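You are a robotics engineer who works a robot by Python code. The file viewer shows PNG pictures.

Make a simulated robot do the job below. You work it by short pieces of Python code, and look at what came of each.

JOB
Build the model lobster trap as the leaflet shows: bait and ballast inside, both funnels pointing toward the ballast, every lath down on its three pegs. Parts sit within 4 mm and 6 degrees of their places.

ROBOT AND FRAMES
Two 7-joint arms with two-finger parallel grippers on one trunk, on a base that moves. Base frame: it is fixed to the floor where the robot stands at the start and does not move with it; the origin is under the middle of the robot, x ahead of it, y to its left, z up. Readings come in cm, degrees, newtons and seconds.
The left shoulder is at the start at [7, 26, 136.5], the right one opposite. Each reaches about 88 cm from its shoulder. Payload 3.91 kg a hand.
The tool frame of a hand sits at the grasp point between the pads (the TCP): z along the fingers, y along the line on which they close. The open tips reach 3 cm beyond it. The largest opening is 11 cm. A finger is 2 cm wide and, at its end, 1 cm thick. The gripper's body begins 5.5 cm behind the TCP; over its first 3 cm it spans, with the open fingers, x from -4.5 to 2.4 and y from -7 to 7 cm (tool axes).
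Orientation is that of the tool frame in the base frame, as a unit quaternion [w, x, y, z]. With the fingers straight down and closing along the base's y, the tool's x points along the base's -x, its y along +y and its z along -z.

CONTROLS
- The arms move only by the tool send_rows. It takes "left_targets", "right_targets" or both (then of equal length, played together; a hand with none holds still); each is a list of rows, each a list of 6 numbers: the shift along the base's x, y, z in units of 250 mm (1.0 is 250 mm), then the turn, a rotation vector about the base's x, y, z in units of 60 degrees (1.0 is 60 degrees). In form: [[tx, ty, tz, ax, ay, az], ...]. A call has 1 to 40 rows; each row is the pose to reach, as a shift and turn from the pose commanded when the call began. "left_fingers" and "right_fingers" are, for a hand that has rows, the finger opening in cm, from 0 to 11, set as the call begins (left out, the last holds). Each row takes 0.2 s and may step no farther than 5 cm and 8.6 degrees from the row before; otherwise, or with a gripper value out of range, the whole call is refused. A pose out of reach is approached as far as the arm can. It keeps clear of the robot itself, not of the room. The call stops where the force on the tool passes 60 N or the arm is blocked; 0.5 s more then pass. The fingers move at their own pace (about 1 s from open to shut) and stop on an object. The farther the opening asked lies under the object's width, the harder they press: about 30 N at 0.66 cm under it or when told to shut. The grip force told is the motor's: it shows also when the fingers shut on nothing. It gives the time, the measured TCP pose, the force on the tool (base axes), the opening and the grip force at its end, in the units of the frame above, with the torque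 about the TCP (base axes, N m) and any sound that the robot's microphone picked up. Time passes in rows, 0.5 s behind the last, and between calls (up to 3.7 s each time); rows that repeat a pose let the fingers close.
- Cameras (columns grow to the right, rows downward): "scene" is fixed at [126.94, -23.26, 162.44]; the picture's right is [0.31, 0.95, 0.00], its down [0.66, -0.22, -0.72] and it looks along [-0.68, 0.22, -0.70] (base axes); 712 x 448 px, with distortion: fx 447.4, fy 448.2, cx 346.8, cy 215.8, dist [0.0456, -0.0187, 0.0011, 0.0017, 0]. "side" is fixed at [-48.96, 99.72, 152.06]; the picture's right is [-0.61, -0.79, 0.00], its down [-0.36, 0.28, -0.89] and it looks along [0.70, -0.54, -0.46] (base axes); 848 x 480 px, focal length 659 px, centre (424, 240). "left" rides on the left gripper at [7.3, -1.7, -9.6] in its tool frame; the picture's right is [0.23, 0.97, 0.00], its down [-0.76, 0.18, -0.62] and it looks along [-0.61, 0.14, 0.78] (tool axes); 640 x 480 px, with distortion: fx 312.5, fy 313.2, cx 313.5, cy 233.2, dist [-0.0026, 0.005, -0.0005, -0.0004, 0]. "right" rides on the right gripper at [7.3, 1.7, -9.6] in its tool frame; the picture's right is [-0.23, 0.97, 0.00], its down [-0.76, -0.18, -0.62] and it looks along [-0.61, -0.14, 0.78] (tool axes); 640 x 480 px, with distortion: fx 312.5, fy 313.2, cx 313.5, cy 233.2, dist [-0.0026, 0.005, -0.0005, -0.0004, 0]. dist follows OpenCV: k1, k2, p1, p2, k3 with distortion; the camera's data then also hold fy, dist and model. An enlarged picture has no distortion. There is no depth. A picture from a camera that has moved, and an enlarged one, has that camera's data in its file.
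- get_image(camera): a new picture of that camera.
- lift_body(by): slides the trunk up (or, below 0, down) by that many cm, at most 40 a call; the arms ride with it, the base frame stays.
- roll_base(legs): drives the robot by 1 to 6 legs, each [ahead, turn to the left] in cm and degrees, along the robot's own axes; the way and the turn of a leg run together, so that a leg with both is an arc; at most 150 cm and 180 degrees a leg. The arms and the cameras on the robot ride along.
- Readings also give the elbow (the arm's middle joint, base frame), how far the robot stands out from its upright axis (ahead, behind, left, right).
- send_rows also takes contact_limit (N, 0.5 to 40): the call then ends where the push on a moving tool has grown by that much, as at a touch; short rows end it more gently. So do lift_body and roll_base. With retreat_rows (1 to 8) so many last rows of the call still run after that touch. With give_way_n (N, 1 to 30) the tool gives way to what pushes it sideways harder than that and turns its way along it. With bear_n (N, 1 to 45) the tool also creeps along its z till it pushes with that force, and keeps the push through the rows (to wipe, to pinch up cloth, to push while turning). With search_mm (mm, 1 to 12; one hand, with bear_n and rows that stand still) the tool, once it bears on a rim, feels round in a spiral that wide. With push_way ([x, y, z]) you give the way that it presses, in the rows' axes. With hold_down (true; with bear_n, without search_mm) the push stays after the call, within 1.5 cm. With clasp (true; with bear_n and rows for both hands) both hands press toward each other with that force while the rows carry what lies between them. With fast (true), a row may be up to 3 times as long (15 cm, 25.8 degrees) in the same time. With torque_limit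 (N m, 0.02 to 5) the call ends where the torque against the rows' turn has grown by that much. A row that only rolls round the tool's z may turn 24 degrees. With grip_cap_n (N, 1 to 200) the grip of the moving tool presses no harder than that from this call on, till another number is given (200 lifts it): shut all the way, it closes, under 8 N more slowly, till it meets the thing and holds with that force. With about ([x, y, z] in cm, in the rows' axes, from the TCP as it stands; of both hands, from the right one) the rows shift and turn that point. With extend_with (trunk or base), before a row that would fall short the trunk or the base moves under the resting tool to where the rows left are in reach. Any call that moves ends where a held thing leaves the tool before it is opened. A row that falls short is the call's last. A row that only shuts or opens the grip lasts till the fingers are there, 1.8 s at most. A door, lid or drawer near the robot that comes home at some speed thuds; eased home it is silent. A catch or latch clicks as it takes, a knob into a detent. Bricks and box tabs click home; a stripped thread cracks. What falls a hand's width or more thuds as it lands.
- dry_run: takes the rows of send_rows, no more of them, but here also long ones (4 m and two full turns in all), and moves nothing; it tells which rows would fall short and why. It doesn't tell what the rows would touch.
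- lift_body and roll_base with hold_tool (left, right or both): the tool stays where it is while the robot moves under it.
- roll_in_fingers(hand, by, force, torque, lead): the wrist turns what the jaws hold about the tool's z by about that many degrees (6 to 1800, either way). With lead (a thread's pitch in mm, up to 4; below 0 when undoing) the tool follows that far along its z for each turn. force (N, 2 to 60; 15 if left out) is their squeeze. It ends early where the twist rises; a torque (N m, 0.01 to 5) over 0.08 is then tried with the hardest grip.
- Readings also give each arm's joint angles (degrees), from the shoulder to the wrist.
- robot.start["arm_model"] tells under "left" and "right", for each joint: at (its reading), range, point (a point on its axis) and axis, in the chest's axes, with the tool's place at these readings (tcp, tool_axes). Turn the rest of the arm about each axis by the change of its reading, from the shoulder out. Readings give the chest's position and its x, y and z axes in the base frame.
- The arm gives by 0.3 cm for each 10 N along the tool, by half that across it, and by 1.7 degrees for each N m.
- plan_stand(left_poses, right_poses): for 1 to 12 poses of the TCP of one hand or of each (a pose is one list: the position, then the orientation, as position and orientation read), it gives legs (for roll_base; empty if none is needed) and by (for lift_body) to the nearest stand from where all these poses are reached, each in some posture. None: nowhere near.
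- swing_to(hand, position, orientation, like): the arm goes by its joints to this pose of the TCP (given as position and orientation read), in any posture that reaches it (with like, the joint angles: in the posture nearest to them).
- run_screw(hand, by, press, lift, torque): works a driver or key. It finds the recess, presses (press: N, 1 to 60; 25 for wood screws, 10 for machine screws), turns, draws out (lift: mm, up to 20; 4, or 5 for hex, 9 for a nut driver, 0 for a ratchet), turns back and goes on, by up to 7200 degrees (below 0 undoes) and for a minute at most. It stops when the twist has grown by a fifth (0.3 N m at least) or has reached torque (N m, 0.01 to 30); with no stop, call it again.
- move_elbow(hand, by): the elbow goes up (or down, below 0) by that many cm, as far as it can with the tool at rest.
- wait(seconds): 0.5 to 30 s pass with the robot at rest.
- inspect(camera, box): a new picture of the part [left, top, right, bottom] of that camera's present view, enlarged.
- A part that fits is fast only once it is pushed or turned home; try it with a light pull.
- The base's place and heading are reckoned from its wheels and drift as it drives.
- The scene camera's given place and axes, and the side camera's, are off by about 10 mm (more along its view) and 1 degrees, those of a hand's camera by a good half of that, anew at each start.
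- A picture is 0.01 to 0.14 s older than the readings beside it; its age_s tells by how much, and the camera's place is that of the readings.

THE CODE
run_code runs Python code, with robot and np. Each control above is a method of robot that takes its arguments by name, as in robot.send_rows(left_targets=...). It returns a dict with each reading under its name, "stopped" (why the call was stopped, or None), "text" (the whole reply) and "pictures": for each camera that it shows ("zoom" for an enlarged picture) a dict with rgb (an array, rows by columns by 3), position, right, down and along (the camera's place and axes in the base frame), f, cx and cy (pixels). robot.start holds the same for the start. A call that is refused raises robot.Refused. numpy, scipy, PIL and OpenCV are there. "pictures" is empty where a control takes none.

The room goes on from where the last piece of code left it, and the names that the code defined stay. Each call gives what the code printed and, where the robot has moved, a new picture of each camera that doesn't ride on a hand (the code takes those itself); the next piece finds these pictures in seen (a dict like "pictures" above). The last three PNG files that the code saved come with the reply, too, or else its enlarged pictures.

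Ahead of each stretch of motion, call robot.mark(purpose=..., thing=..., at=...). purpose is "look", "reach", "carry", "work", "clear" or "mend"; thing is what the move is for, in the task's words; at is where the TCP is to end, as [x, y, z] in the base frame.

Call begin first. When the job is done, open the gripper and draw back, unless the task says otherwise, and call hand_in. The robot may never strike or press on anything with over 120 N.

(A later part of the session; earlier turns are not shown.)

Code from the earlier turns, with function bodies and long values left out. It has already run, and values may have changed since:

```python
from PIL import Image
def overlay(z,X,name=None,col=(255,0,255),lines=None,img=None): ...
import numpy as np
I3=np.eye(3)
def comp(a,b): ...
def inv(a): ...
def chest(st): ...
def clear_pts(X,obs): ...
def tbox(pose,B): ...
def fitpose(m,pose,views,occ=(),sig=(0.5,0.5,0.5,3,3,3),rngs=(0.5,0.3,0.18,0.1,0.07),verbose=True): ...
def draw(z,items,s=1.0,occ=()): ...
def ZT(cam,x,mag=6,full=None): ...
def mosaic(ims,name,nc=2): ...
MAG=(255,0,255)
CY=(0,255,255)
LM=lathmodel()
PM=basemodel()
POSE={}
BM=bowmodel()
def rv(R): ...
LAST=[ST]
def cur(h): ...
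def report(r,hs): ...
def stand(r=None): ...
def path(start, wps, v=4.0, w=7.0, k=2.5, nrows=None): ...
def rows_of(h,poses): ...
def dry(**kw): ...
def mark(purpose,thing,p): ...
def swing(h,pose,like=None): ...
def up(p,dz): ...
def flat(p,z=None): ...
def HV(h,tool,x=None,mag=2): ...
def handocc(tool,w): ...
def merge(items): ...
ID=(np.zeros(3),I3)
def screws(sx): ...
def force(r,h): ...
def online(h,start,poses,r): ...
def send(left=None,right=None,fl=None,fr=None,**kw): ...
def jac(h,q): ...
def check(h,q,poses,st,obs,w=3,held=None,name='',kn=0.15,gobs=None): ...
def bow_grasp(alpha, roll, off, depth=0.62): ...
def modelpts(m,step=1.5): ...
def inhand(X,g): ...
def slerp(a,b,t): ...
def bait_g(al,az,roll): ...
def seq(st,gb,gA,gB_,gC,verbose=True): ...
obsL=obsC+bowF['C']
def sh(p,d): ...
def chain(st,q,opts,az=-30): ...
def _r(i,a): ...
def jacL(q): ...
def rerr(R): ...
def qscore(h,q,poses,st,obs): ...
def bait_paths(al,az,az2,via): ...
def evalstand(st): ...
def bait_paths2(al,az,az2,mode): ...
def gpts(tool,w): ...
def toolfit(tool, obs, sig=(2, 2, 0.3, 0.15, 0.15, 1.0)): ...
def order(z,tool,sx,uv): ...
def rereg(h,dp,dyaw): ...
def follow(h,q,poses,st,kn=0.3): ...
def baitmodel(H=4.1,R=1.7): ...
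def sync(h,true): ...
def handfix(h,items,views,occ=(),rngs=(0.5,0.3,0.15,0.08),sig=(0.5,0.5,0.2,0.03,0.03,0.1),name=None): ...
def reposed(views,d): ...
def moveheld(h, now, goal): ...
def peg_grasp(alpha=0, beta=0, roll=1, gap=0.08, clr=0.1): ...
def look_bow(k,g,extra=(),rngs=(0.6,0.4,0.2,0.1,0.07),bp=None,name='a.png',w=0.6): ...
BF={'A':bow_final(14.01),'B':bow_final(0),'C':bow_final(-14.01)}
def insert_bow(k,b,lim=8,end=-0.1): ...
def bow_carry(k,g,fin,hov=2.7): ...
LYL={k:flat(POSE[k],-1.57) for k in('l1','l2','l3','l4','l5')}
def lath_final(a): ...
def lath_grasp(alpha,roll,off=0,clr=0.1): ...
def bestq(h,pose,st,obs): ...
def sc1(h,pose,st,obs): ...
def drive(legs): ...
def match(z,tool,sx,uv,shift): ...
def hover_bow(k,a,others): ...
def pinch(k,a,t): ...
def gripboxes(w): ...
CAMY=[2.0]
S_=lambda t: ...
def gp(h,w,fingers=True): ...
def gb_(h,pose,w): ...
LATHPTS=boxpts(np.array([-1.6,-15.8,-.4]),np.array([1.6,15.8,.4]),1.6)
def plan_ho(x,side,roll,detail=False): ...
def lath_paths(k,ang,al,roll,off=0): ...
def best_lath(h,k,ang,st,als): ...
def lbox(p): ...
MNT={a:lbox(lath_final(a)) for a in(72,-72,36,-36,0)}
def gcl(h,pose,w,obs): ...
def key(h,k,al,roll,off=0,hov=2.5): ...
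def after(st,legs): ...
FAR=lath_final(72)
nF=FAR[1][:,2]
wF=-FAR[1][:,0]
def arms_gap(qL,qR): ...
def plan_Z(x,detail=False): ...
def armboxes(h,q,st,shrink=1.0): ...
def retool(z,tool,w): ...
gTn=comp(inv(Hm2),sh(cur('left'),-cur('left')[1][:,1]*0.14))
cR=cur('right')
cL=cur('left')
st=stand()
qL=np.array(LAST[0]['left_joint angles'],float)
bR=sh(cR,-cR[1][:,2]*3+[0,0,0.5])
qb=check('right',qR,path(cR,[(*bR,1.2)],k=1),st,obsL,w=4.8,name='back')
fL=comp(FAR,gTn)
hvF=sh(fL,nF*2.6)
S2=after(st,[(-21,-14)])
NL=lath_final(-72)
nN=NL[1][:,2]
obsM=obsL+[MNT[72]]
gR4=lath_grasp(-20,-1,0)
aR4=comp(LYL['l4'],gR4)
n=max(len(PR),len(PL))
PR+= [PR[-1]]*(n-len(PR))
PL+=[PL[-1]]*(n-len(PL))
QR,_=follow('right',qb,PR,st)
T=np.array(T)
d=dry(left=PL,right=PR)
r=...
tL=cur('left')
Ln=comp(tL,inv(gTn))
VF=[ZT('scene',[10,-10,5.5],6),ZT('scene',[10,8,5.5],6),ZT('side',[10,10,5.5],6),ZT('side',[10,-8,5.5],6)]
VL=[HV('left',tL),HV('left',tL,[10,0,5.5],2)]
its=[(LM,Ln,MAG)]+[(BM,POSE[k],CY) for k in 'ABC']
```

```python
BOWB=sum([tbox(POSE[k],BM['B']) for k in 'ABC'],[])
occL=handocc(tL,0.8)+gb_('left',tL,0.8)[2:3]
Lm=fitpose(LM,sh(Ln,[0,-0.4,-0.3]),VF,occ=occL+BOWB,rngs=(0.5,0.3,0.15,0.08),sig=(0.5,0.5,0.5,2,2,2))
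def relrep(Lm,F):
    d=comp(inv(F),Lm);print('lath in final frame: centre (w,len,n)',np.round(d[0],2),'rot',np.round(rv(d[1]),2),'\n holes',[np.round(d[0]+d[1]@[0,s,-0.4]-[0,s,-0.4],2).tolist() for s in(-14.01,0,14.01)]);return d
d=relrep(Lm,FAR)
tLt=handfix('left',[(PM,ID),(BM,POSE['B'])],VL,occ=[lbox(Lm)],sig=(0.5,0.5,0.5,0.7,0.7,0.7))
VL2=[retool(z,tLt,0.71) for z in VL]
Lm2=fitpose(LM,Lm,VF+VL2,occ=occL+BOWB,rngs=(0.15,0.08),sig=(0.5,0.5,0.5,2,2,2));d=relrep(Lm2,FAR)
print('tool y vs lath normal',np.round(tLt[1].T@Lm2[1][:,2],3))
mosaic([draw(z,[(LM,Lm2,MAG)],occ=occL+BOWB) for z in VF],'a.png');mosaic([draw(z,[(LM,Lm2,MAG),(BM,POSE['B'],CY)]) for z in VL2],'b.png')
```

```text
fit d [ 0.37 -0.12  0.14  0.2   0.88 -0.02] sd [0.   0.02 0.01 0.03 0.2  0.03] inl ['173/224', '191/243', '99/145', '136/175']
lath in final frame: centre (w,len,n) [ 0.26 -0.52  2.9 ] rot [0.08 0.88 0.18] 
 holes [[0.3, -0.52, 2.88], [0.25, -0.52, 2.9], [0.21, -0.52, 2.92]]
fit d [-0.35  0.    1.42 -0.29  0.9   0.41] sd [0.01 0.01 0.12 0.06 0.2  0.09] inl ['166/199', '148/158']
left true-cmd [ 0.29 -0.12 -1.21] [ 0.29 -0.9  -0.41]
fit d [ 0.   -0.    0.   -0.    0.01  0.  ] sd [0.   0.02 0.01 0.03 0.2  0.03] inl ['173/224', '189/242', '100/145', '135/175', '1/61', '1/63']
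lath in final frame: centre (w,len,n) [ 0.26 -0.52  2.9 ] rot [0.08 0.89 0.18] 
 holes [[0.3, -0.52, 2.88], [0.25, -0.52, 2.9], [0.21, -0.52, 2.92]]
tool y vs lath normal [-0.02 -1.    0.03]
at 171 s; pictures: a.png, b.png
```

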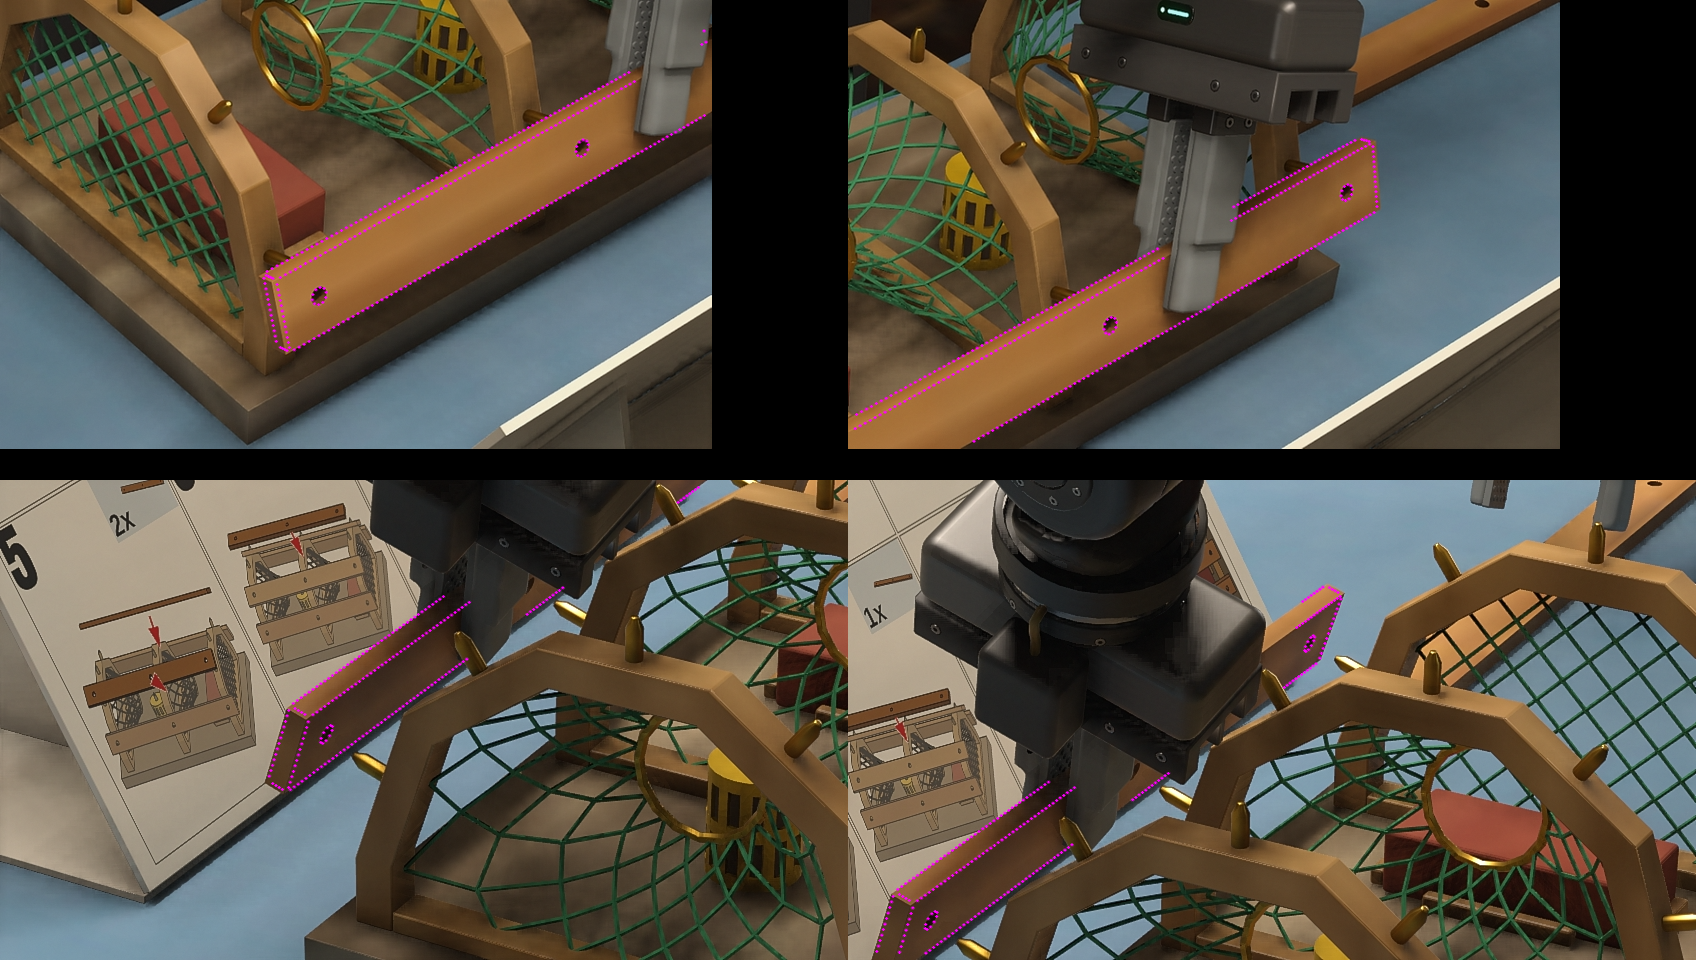

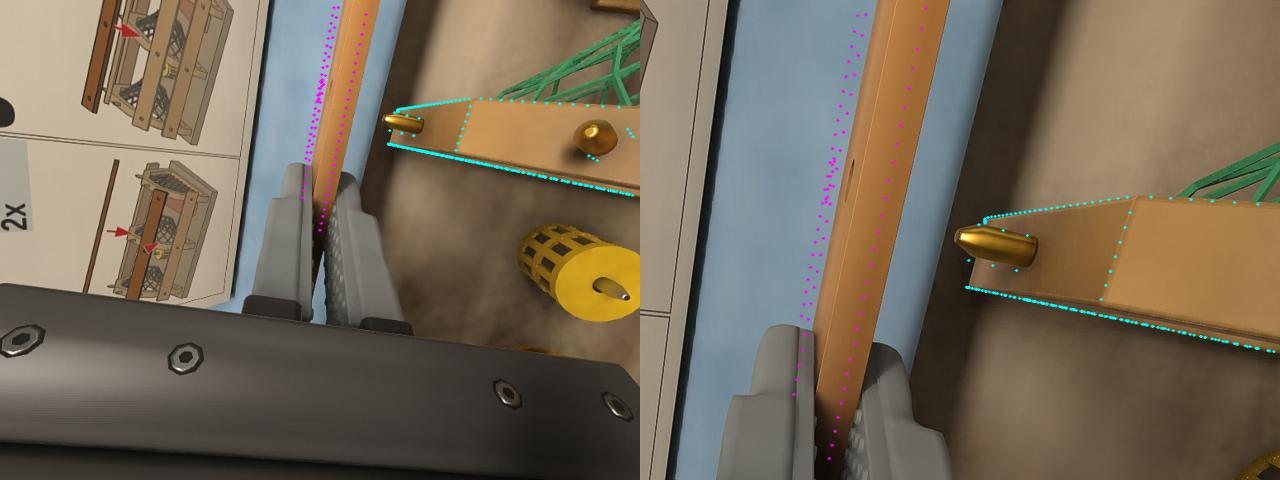

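```python
goal=moveheld('left',Lm,sh(FAR,nF*1.8))
r=send(left=path(cur('left'),[(*goal,0.4)],k=1),contact_limit=4)
tL=cur('left');Ln=sh(FAR,nF*1.8)
def farviews(): return [ZT('scene',[10,-10,5.5],6),ZT('scene',[10,8,5.5],6),ZT('side',[10,10,5.5],6),ZT('side',[10,-8,5.5],6)]
VF=farviews();occL=handocc(tL,0.8)+gb_('left',tL,0.8)[2:3]
Lm=fitpose(LM,Ln,VF,occ=occL+BOWB,rngs=(0.3,0.15,0.08),sig=(0.5,0.5,0.5,2,2,2));d=relrep(Lm,FAR)
for k in 'ABC':
    p=fitpose(BM,POSE[k],VF,occ=occL+[lbox(Lm)]+sum([tbox(POSE[j],BM['B']) for j in 'ABC' if j!=k],[]),rngs=(0.15,0.08),verbose=False)
    tip=FAR[0]+nF*1.1+[0,{'A':14.01,'B':0,'C':-14.01}[k],0];loc=comp(inv(BF[k]),(tip,I3));print(k,'peg tip off (w,len,n)',np.round(FAR[1].T@(comp(p,loc)[0]-tip),2))
mosaic([draw(z,[(LM,Lm,MAG)],occ=occL+BOWB) for z in VF],'a.png');Image.fromarray(HV('left',tL,[10.5,0,5.9],3)['rgb']).save('b.png')
```

```text
t=172.7 stopped=None
 left at [10.04  4.87  8.19] off [ 0.    0.12 -0.15] [-0.56  0.39 -0.14] F [-0.3  -0.21 -0.3 ] M [ 0.03 -0.02 -0.01] w 0.71 g 29.7
   q [62.3, 0.1, -117.0, 112.6, -55.8, -59.9, -80.8] elbow [20.51 31.56 37.33] 
 chest [17.8, 15.81, 141.91] {"left joints allow a turn about the tool's z of": [110.0, -360.0]}
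fit d [-0.04 -0.03  0.08  0.03 -0.92 -0.07] sd [0.01 0.02 0.01 0.03 0.23 0.03] inl ['188/230', '203/245', '86/122', '107/138']
lath in final frame: centre (w,len,n) [-0.09 -0.03  1.79] rot [ 0.08 -0.92  0.  ] 
 holes [[-0.08, -0.03, 1.77], [-0.08, -0.03, 1.79], [-0.08, -0.03, 1.81]]
A peg tip off (w,len,n) [ 0.   -0.01  0.03]
B peg tip off (w,len,n) [-0.01 -0.01  0.02]
C peg tip off (w,len,n) [-0.03  0.   -0.  ]
at 173 s; pictures: scene, side, a.png, b.png
```

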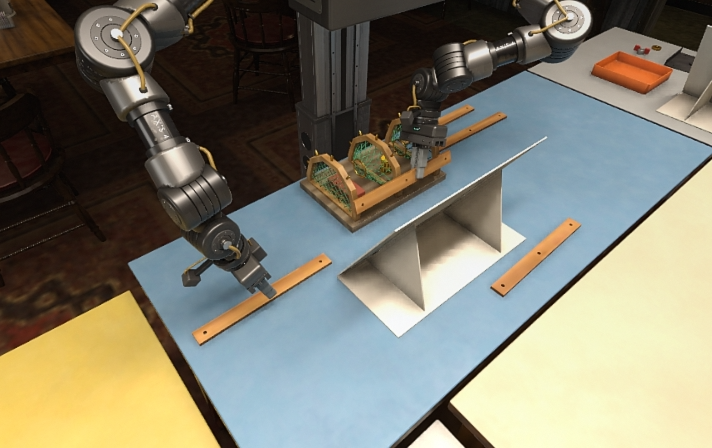

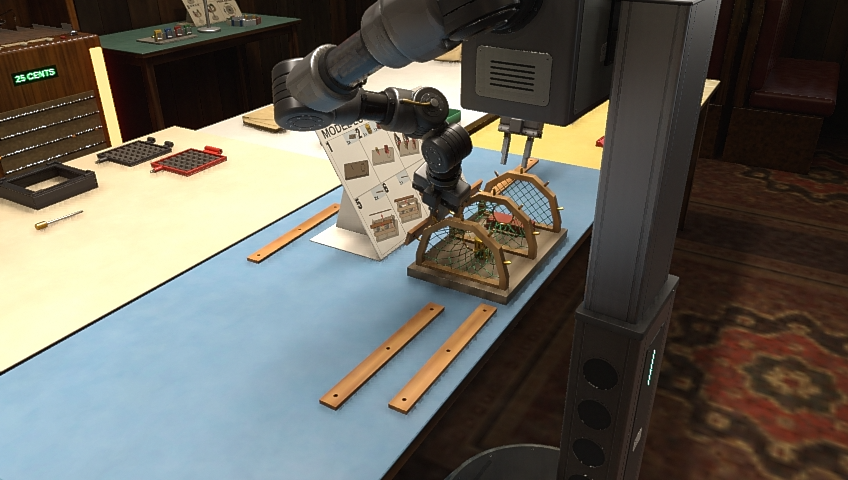

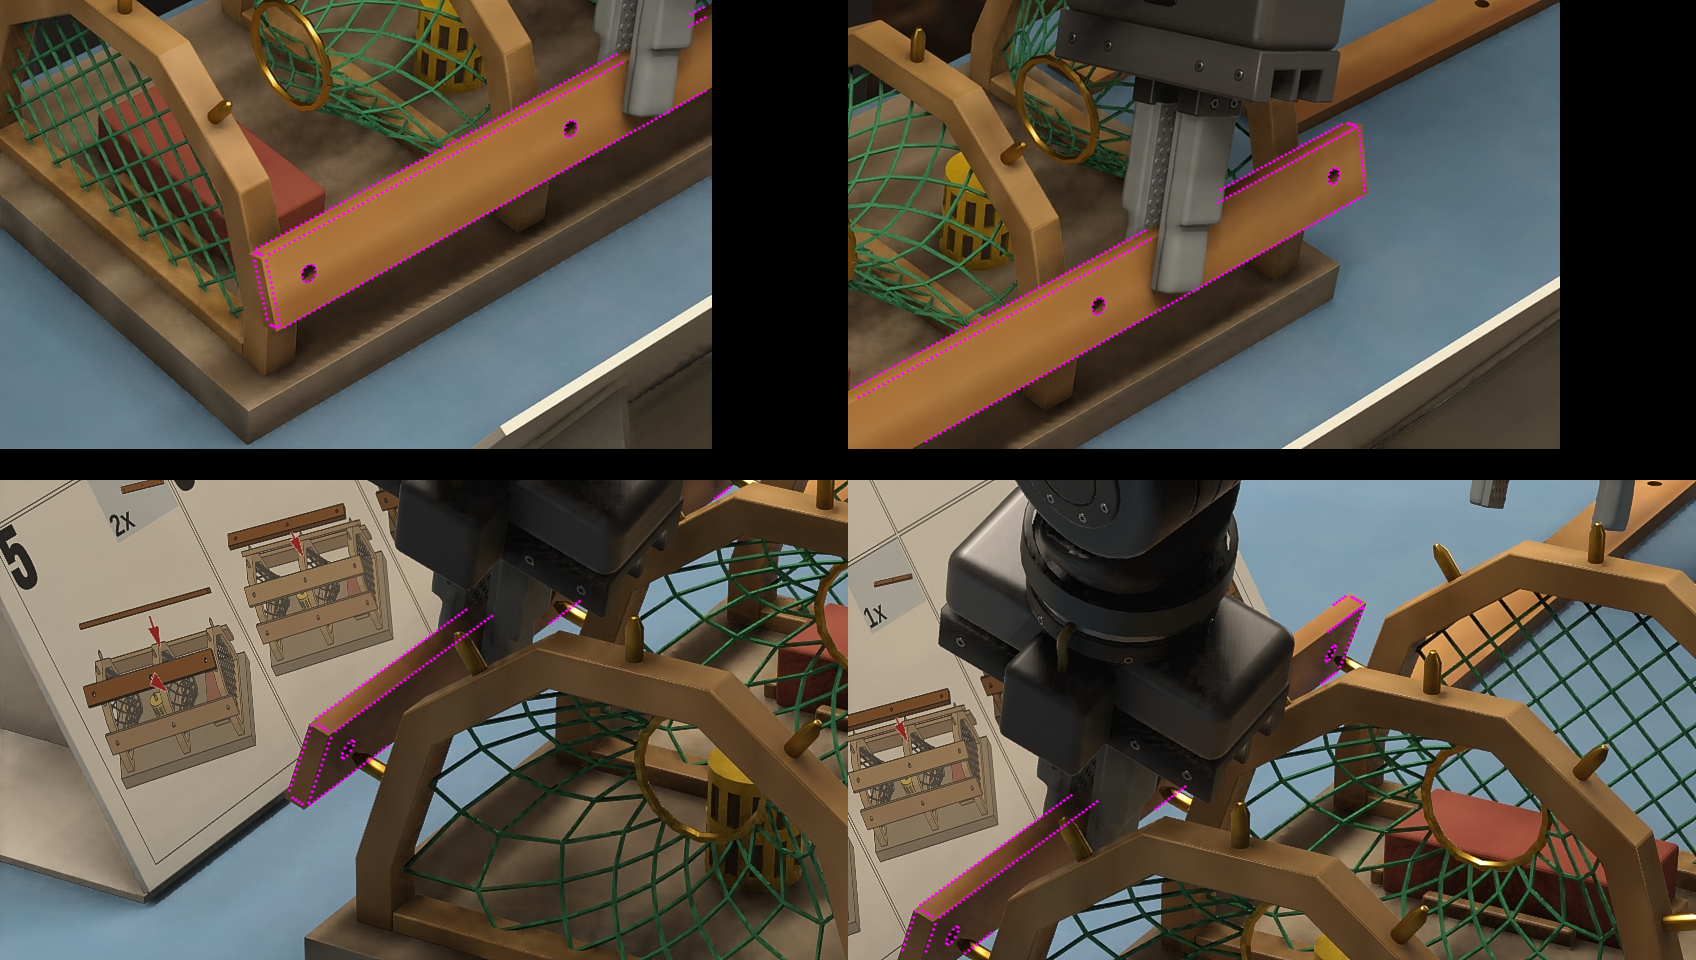

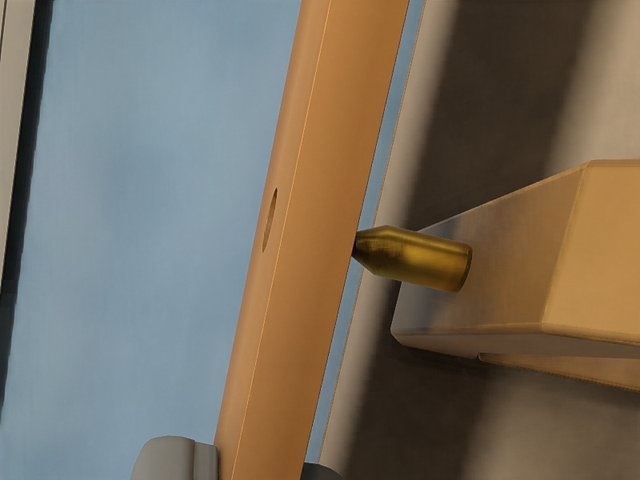

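```python
Lc=(Lm[0],slerp(Lm[1],FAR[1],0.5))
g1=moveheld('left',Lc,sh(FAR,nF*1.55));g2=moveheld('left',Lc,sh(FAR,nF*0.0))
r=send(left=path(cur('left'),[(*g1,0.12),(*g2,0.13)],k=1),contact_limit=5)
inh=comp(inv(Lc),tL);tL=cur('left');Ln=comp(tL,inv(inh))
VF=farviews();occL=handocc(tL,0.8)+gb_('left',tL,0.8)[2:3]
Lm=fitpose(LM,Ln,VF,occ=occL+BOWB,rngs=(0.3,0.15,0.08),sig=(0.5,0.5,0.5,2,2,2));d=relrep(Lm,FAR)
mosaic([draw(z,[(LM,Lm,MAG)],occ=occL+BOWB) for z in VF],'a.png');Image.fromarray(HV('left',tL,[10,0,5.9],3)['rgb']).save('b.png')
```

```text
t=176.0 stopped=None
 left at [8.37 4.85 7.56] off [-0.01  0.07 -0.15] [-0.61  0.7  -0.26] F [-0.5   0.09  0.7 ] M [0.   0.   0.03] w 0.71 g 30.4
   q [60.6, -0.6, -117.6, 112.8, -56.5, -61.3, -79.6] elbow [19.95 31.08 36.19] 
 chest [17.81, 15.81, 141.9] {"left joints allow a turn about the tool's z of": [110.0, -360.0]}
fit d [ 0.03  0.11 -0.01  0.17 -0.64 -0.34] sd [0.02 0.03 0.02 0.1  0.3  0.08] inl ['178/224', '209/236', '56/67', '39/47']
lath in final frame: centre (w,len,n) [0.02 0.11 0.03] rot [ 0.37 -0.64  0.06] 
 holes [[0.04, 0.11, -0.06], [0.02, 0.11, 0.03], [0.01, 0.11, 0.12]]
at 176 s; pictures: scene, side, a.png, b.png
```

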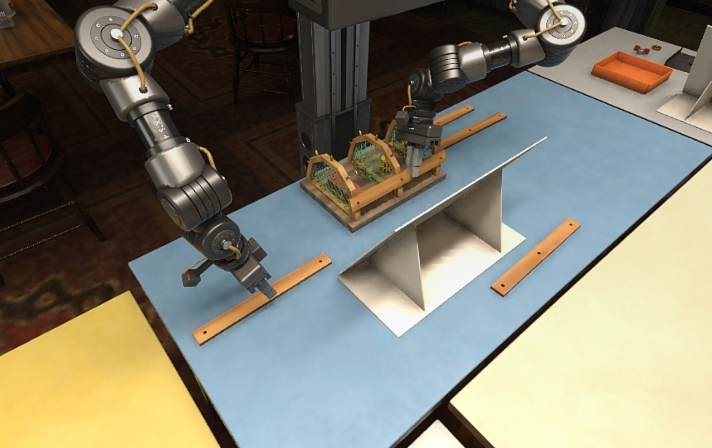

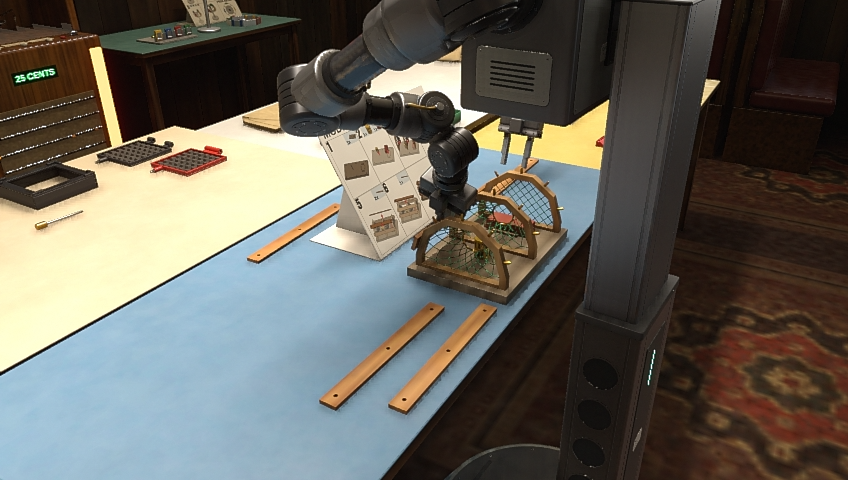

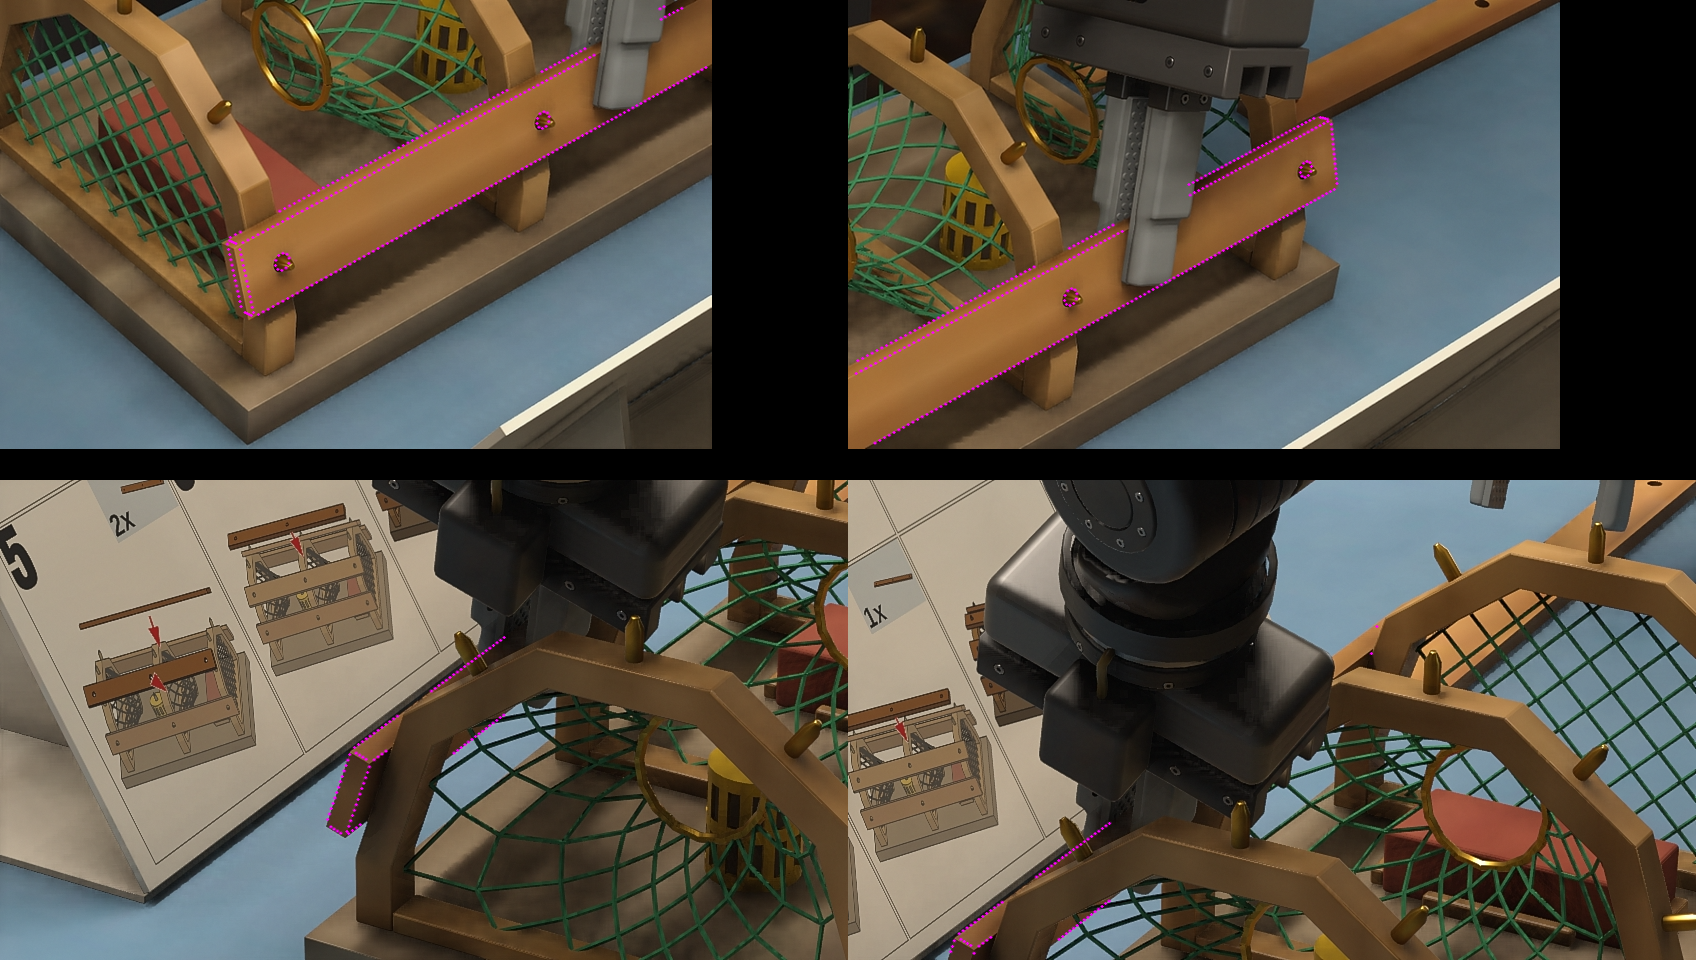

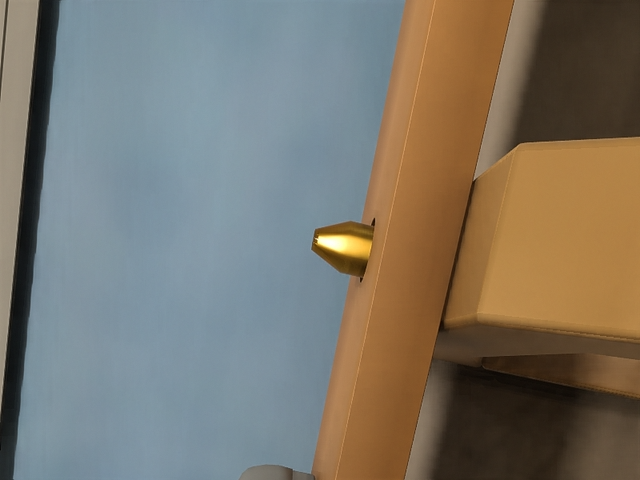

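```python
c_=cur('left');mark('work','lath',c_[0]-nF*0.15)
r=send(left=path(c_,[(*sh(c_,-nF*0.16),0.06)],k=1),contact_limit=3)
c_=cur('left');c2=sh(c_,wF*3.6+[0,0.6,0])
mark('clear','lath',c2[0])
r=send(left=[c_]*3+path(c_,[(*c2,0.9)],k=1),fl=2.2)
tL=cur('left');VF=farviews();occL=handocc(tL,2.2)+gb_('left',tL,2.2)[2:3]
Lm=fitpose(LM,FAR,VF,occ=occL+BOWB,rngs=(0.3,0.15,0.08),sig=(0.5,0.5,0.5,2,2,2));d=relrep(Lm,FAR)
mosaic([draw(z,[(LM,FAR,MAG),(PM,ID,CY)],occ=occL+BOWB) for z in VF],'a.png')
st=stand();qL=np.array(LAST[0]['left_joint angles'],float)
g5=lath_grasp(20,-1,0);a5=comp(LYL['l5'],g5);obsM=obsL+[MNT[72]]
P5=path(tL,[(tL[0]+[1.5,1.5,5],tL[1],2.2),(np.array([22,21,22.]),slerp(tL[1],a5[1],0.6)),(np.array([40,25,20.]),a5[1]),(*sh(a5,[0.5,3,9]),3.5),(*up(a5,3.5),1.8)],k=2)
q5=check('left',qL,P5,st,obsM,w=4.8,name='to l5');print([round(float(clear_pts(gp('left',4.8)@p[1].T+p[0],obsM).min()),1) for p in P5])
check('left',q5,path(P5[-1],[(*a5,1)]),st,obsM,w=4.8,name='down');d=dry(left=P5+[a5])
```

```text
t=177.7 stopped=stopped in row 4 (left hand): the force on the tool changed by as much as was asked; the commanded pose now lies on the row's line, as far along as the tool got
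 left at [8.39 4.86 7.53] off [ 0.05  0.08 -0.17] [-0.61  0.46 -0.12] F [ 0.41 -0.05  0.1 ] M [-0.02 -0.01 -0.05] w 0.71 g 29.6
   q [60.4, -0.8, -117.6, 112.7, -57.0, -61.6, -79.1] elbow [19.77 31.01 36.19] 
 chest [17.79, 15.81, 141.9] {"left joints allow a turn about the tool's z of": [110.0, -360.0], 'stopped in row 4 (left hand)': "the force on the tool changed by as much as was asked; the commanded pose now lies on the row's line, as far along as the tool got"}
t=180.3 stopped=None
 left at [ 7.22  5.49 10.93] off [-0.01  0.11 -0.19] [-0.57  0.63 -0.07] F [ 0.17  0.15 -1.  ] M [ 0.04  0.01 -0.01] w 2.21 g 0.0
   q [64.8, -6.2, -117.9, 119.7, -74.0, -60.6, -56.0] elbow [20.77 27.42 38.72] 
 chest [17.82, 15.71, 141.88] {"left joints allow a turn about the tool's z of": [120.0, -230.0]}
fit d [-0.01  0.16 -0.01  0.   -0.53 -0.04] sd [0.01 0.03 0.01 0.04 0.24 0.04] inl ['205/246', '221/252', '90/100', '67/76']
lath in final frame: centre (w,len,n) [ 0.01  0.16 -0.01] rot [ 0.03 -0.53 -0.01] 
 holes [[0.01, 0.16, -0.02], [0.01, 0.16, -0.01], [0.02, 0.16, -0.0]]
to l5 rows 22 err 0.00 margin 7@1 j5 arm 4.1@21 self 7.0 grip 1.7@21 dq 12 end [  70    0 -116   34  -43   22 -129]
[2.6, 3.1, 4.3, 5.5, 5.2, 6.9, 7.3, 6.3, 5.6, 5.6, 6.4, 7.1, 8.3, 8.4, 6.8, 5.8, 5.2, 4.8, 4.8, 5.1, 4.0, 3.6]
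down rows 6 err 0.00 margin 14@5 j4 arm 1.3@5 self 6.5 grip 1.7@0 dq 6 end [  64   -8 -128   16  -36   35 -126]
dry: every row is in reach
at 180 s; pictures: scene, side, a.png
```

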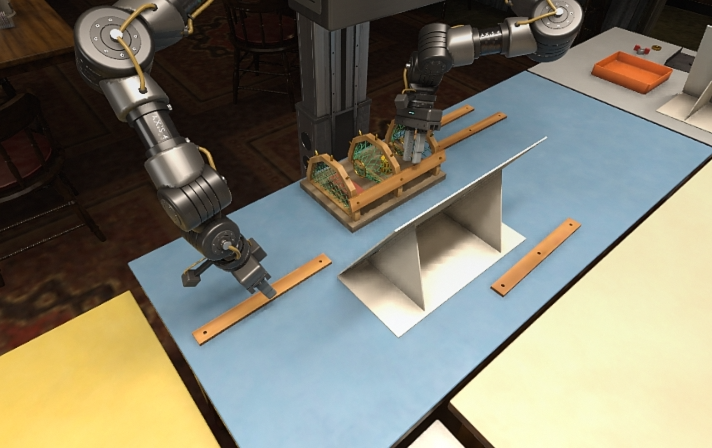

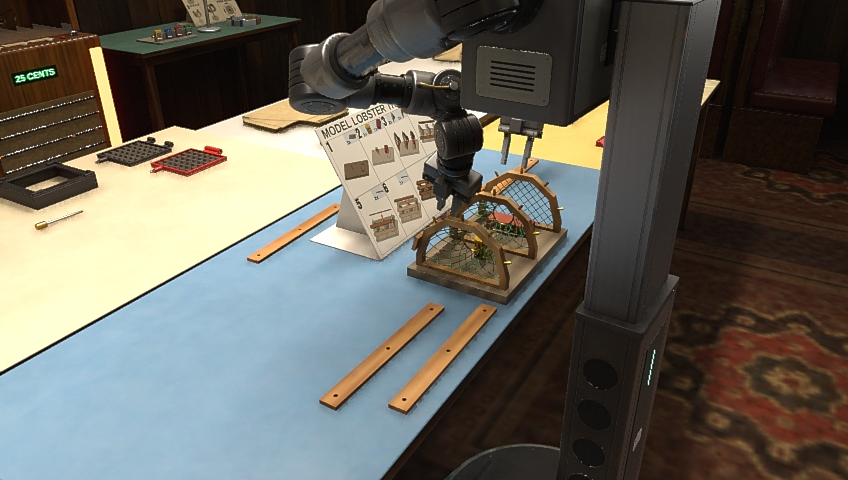

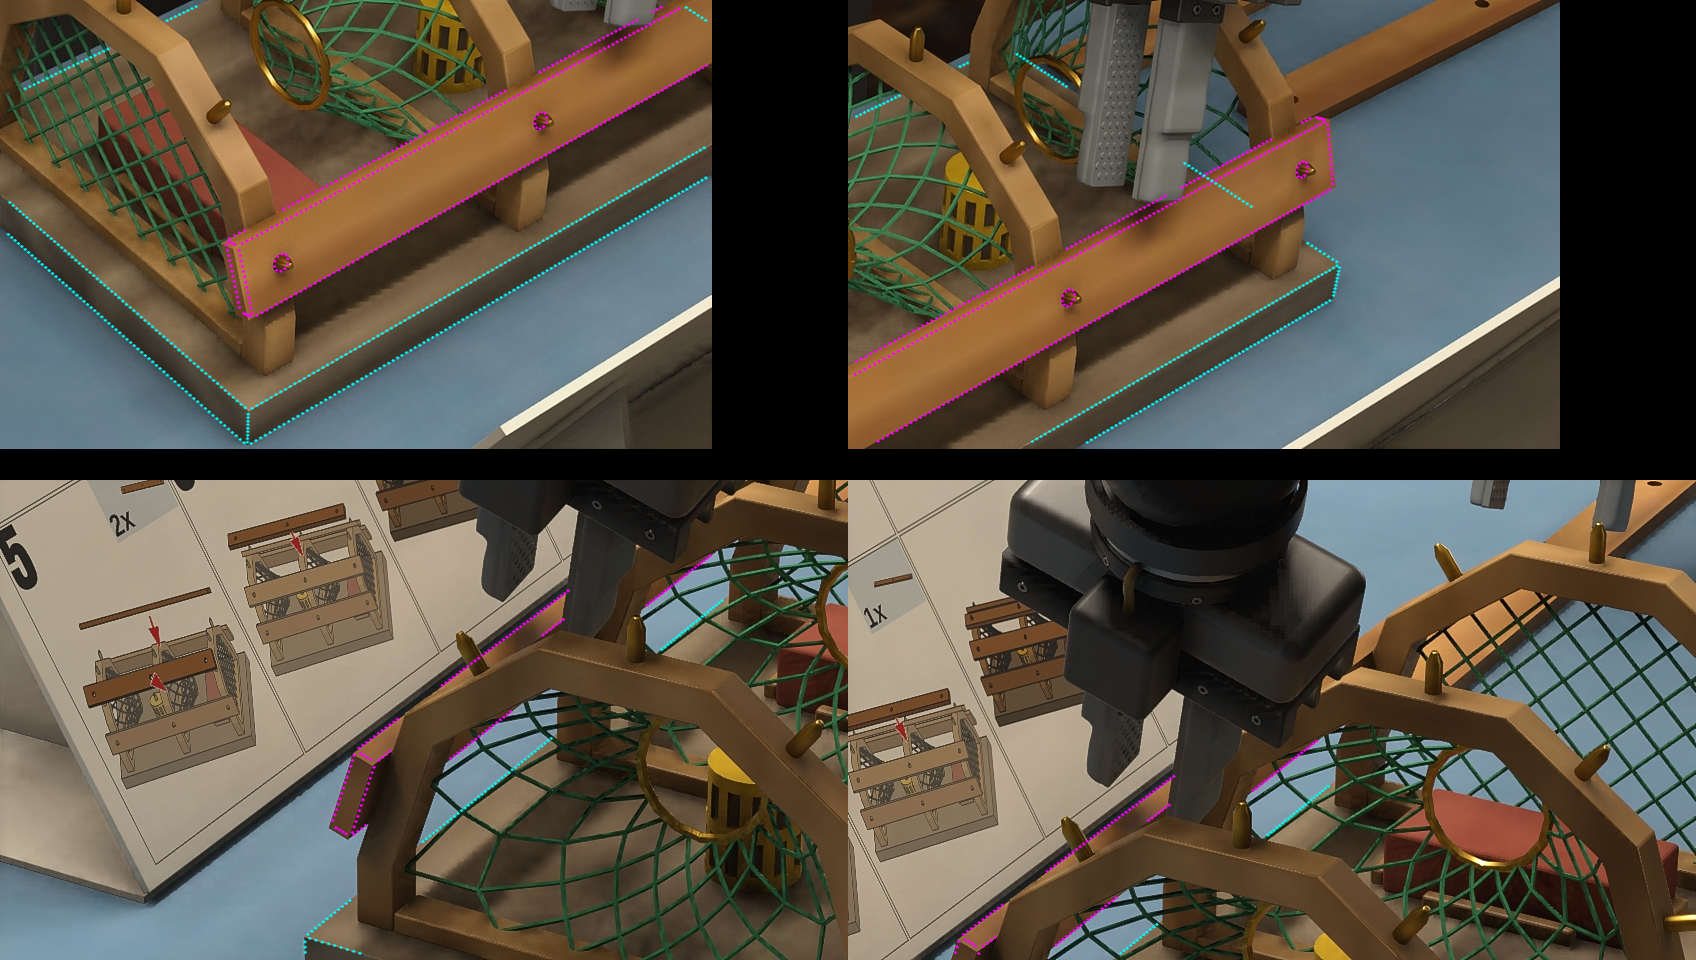

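```python
def checkL(*a,**k):
    CAMY[0]=-1.7
    try: return check(*a,**k)
    finally: CAMY[0]=2.0
FM=lath_final(36);nM=FM[1][:,2];obsM2=obsM+[MNT[-72]]
def p5(a5): return path(tL,[(tL[0]+[2.5,1.5,5],tL[1],2.2),(np.array([22,21,22.]),slerp(tL[1],a5[1],0.6)),(np.array([39,25,19.]),a5[1]),(*sh(a5,[0.3,3,9]),3.5),(*up(a5,3.5),1.8)],k=2)
for al,off in((20,2),(20,3),(25,2),(25,3),(30,2)):
    g=lath_grasp(al,-1,off);a=comp(LYL['l5'],g)
    q=checkL('left',qL,p5(a)+path(up(a,3.5),[(*a,1)]),st,obsM,w=4.8,name=f'{al} {off} to l5')
    top=sh(a,[1,2,32]);P=path(a,[(*up(a,2),1),(*sh(a,[1,1,10]),3),top],k=2)
    q=checkL('left',q,P,st,obsM,w=3.2,held=inhand(LATHPTS,g),name='   lift')
    a2=comp(chest(S2),comp(inv(chest(st)),top));b=comp(FM,g)
    P=path(a2,[sh(b,nM*7),(*sh(b,nM*2.6),1.2)],k=2);checkL('left',q,P,S2,obsM2,w=3.2,held=inhand(LATHPTS,g),name=f'   far mid from {np.round(a2[0])}')
```

```text
20 2 to l5 rows 27 err 0.00 margin 8@1 j5 arm 3.5@26 self 7.1 grip 3.2@0 dq 11 end [  65   -4 -121   22  -39   29 -131]
   lift rows 13 err 0.00 margin 16@12 j5 arm 3.7@0 self 7.8 grip 3.9@7 dq 6 held 2.2@2 end [  97   17  -99   70  -68   19 -118]
   far mid from [23.  5. 33.] rows 12 err 0.00 margin 14@5 j5 arm 9.3@7 self 11.1 grip 9.2@7 dq 4 held 2.1@9 end [  73    9  -99   56  -67   33 -108]
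20 3 to l5 rows 27 err 0.00 margin 8@1 j5 arm 4.6@26 self 7.1 grip 3.2@0 dq 11 end [  65   -1 -120   25  -40   27 -132]
   lift rows 13 err 0.00 margin 17@12 j5 arm 4.8@0 self 8.2 grip 4.3@7 dq 6 held 2.2@2 end [  97   19 -101   71  -67   19 -118]
   far mid from [23.  6. 33.] rows 12 err 0.00 margin 15@5 j5 arm 9.3@7 self 11.4 grip 8.8@11 dq 4 held 2.1@9 end [  74   11  -99   59  -66   33 -107]
25 2 to l5 rows 27 err 0.00 margin 8@1 j5 arm 5.4@26 self 7.1 grip 3.2@0 dq 12 end [  64    0 -117   26  -36   29 -133]
   lift rows 13 err 0.00 margin 21@12 j5 arm 5.5@0 self 8.4 grip 4.2@7 dq 6 held 2.2@2 end [  96   21  -99   72  -63   20 -118]
   far mid from [23.  6. 33.] rows 12 err 0.00 margin 20@4 j5 arm 9.4@7 self 11.8 grip 8.5@11 dq 3 held 2.1@9 end [  72   14  -97   62  -61   31 -105]
25 3 to l5 rows 27 err 0.00 margin 8@1 j5 arm 6.4@26 self 7.1 grip 3.2@0 dq 12 end [  65    2 -116   28  -37   28 -134]
   lift rows 13 err 0.00 margin 21@12 j5 arm 6.5@0 self 8.8 grip 4.8@7 dq 6 held 2.2@2 end [  96   22  -99   73  -63   20 -118]
   far mid from [23.  7. 33.] rows 12 err 0.00 margin 20@4 j5 arm 9.4@7 self 12.1 grip 8.0@11 dq 3 held 2.1@9 end [  72   16  -97   64  -61   31 -104]
30 2 to l5 rows 27 err 0.00 margin 8@1 j5 arm 7.1@26 self 7.1 grip 3.2@0 dq 13 end [  63    3 -114   27  -33   31 -135]
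   lift rows 13 err 0.00 margin 25@12 j5 arm 7.2@0 self 8.7 grip 4.6@7 dq 6 held 2.2@2 end [  94   24  -97   75  -59   21 -118]
   far mid from [23.  6. 33.] rows 12 err 0.00 margin 24@3 j5 arm 9.5@7 self 12.4 grip 7.7@11 dq 4 held 2.1@9 end [  70   18  -95   67  -56   29 -103]
at 180 s; pictures: none, as the robot has not moved
```

```python
g5=lath_grasp(22,-1,2.5);a5=comp(LYL['l5'],g5);P5=p5(a5)
checkL('left',qL,P5,st,obsM,w=4.8,name='to l5');print([round(float(clear_pts(gp('left',4.8)@p[1].T+p[0],obsM).min()),1) for p in P5])
d=dry(left=P5)
mark('reach','lath',a5[0]);r=send(left=P5,fl=4.8)
tL=cur('left');tR=cur('right')
VL=[HV('left',tL),HV('left',tL,LYL['l5'][0],2)];VR=[HV('right',tR),HV('right',tR,LYL['l4'][0],2)]
mosaic([draw(z,[(LM,LYL['l5'],MAG)]) for z in VL]+[draw(z,[(LM,LYL['l4'],MAG),(PM,ID,CY),(BM,POSE['C'],CY)]) for z in VR],'a.png')
VS=[ZT('scene',tL[0]+[0,0,1],5),ZT('side',tL[0]+[0,0,1],6),ZT('scene',tR[0]+[0,0,1],5)]
mosaic([overlay(z,gpts(t_,4.8),col=(0,255,0),img=draw(z,[(LM,LYL[k],MAG)])) for z,t_,k in zip(VS,(tL,tL,tR),('l5','l5','l4'))],'b.png')
```

```text
to l5 rows 21 err 0.00 margin 8@1 j5 arm 6.5@20 self 7.1 grip 3.2@0 dq 11 end [  70    5 -113   40  -42   20 -131]
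[2.5, 2.8, 4.1, 5.2, 5.6, 7.2, 7.0, 6.1, 5.5, 5.7, 6.4, 7.3, 7.6, 7.3, 7.0, 7.1, 7.0, 6.7, 5.2, 4.0, 3.6]
dry: every row is in reach
t=185.0 stopped=None
 left at [42.43 16.02  4.59] off [-0.11  0.09 -0.2 ] [-0.5   0.58 -0.12] F [-0.24 -0.87  0.3 ] M [-0.04  0.03  0.  ] w 4.85 g 0.1
   q [69.5, 5.2, -114.0, 39.3, -41.2, 21.3, -130.4] elbow [23.16 34.78 41.66] 
 chest [17.82, 15.75, 141.75] {"left joints allow a turn about the tool's z of": [70.0, -360.0]}
at 185 s; pictures: scene, side, a.png, b.png
```

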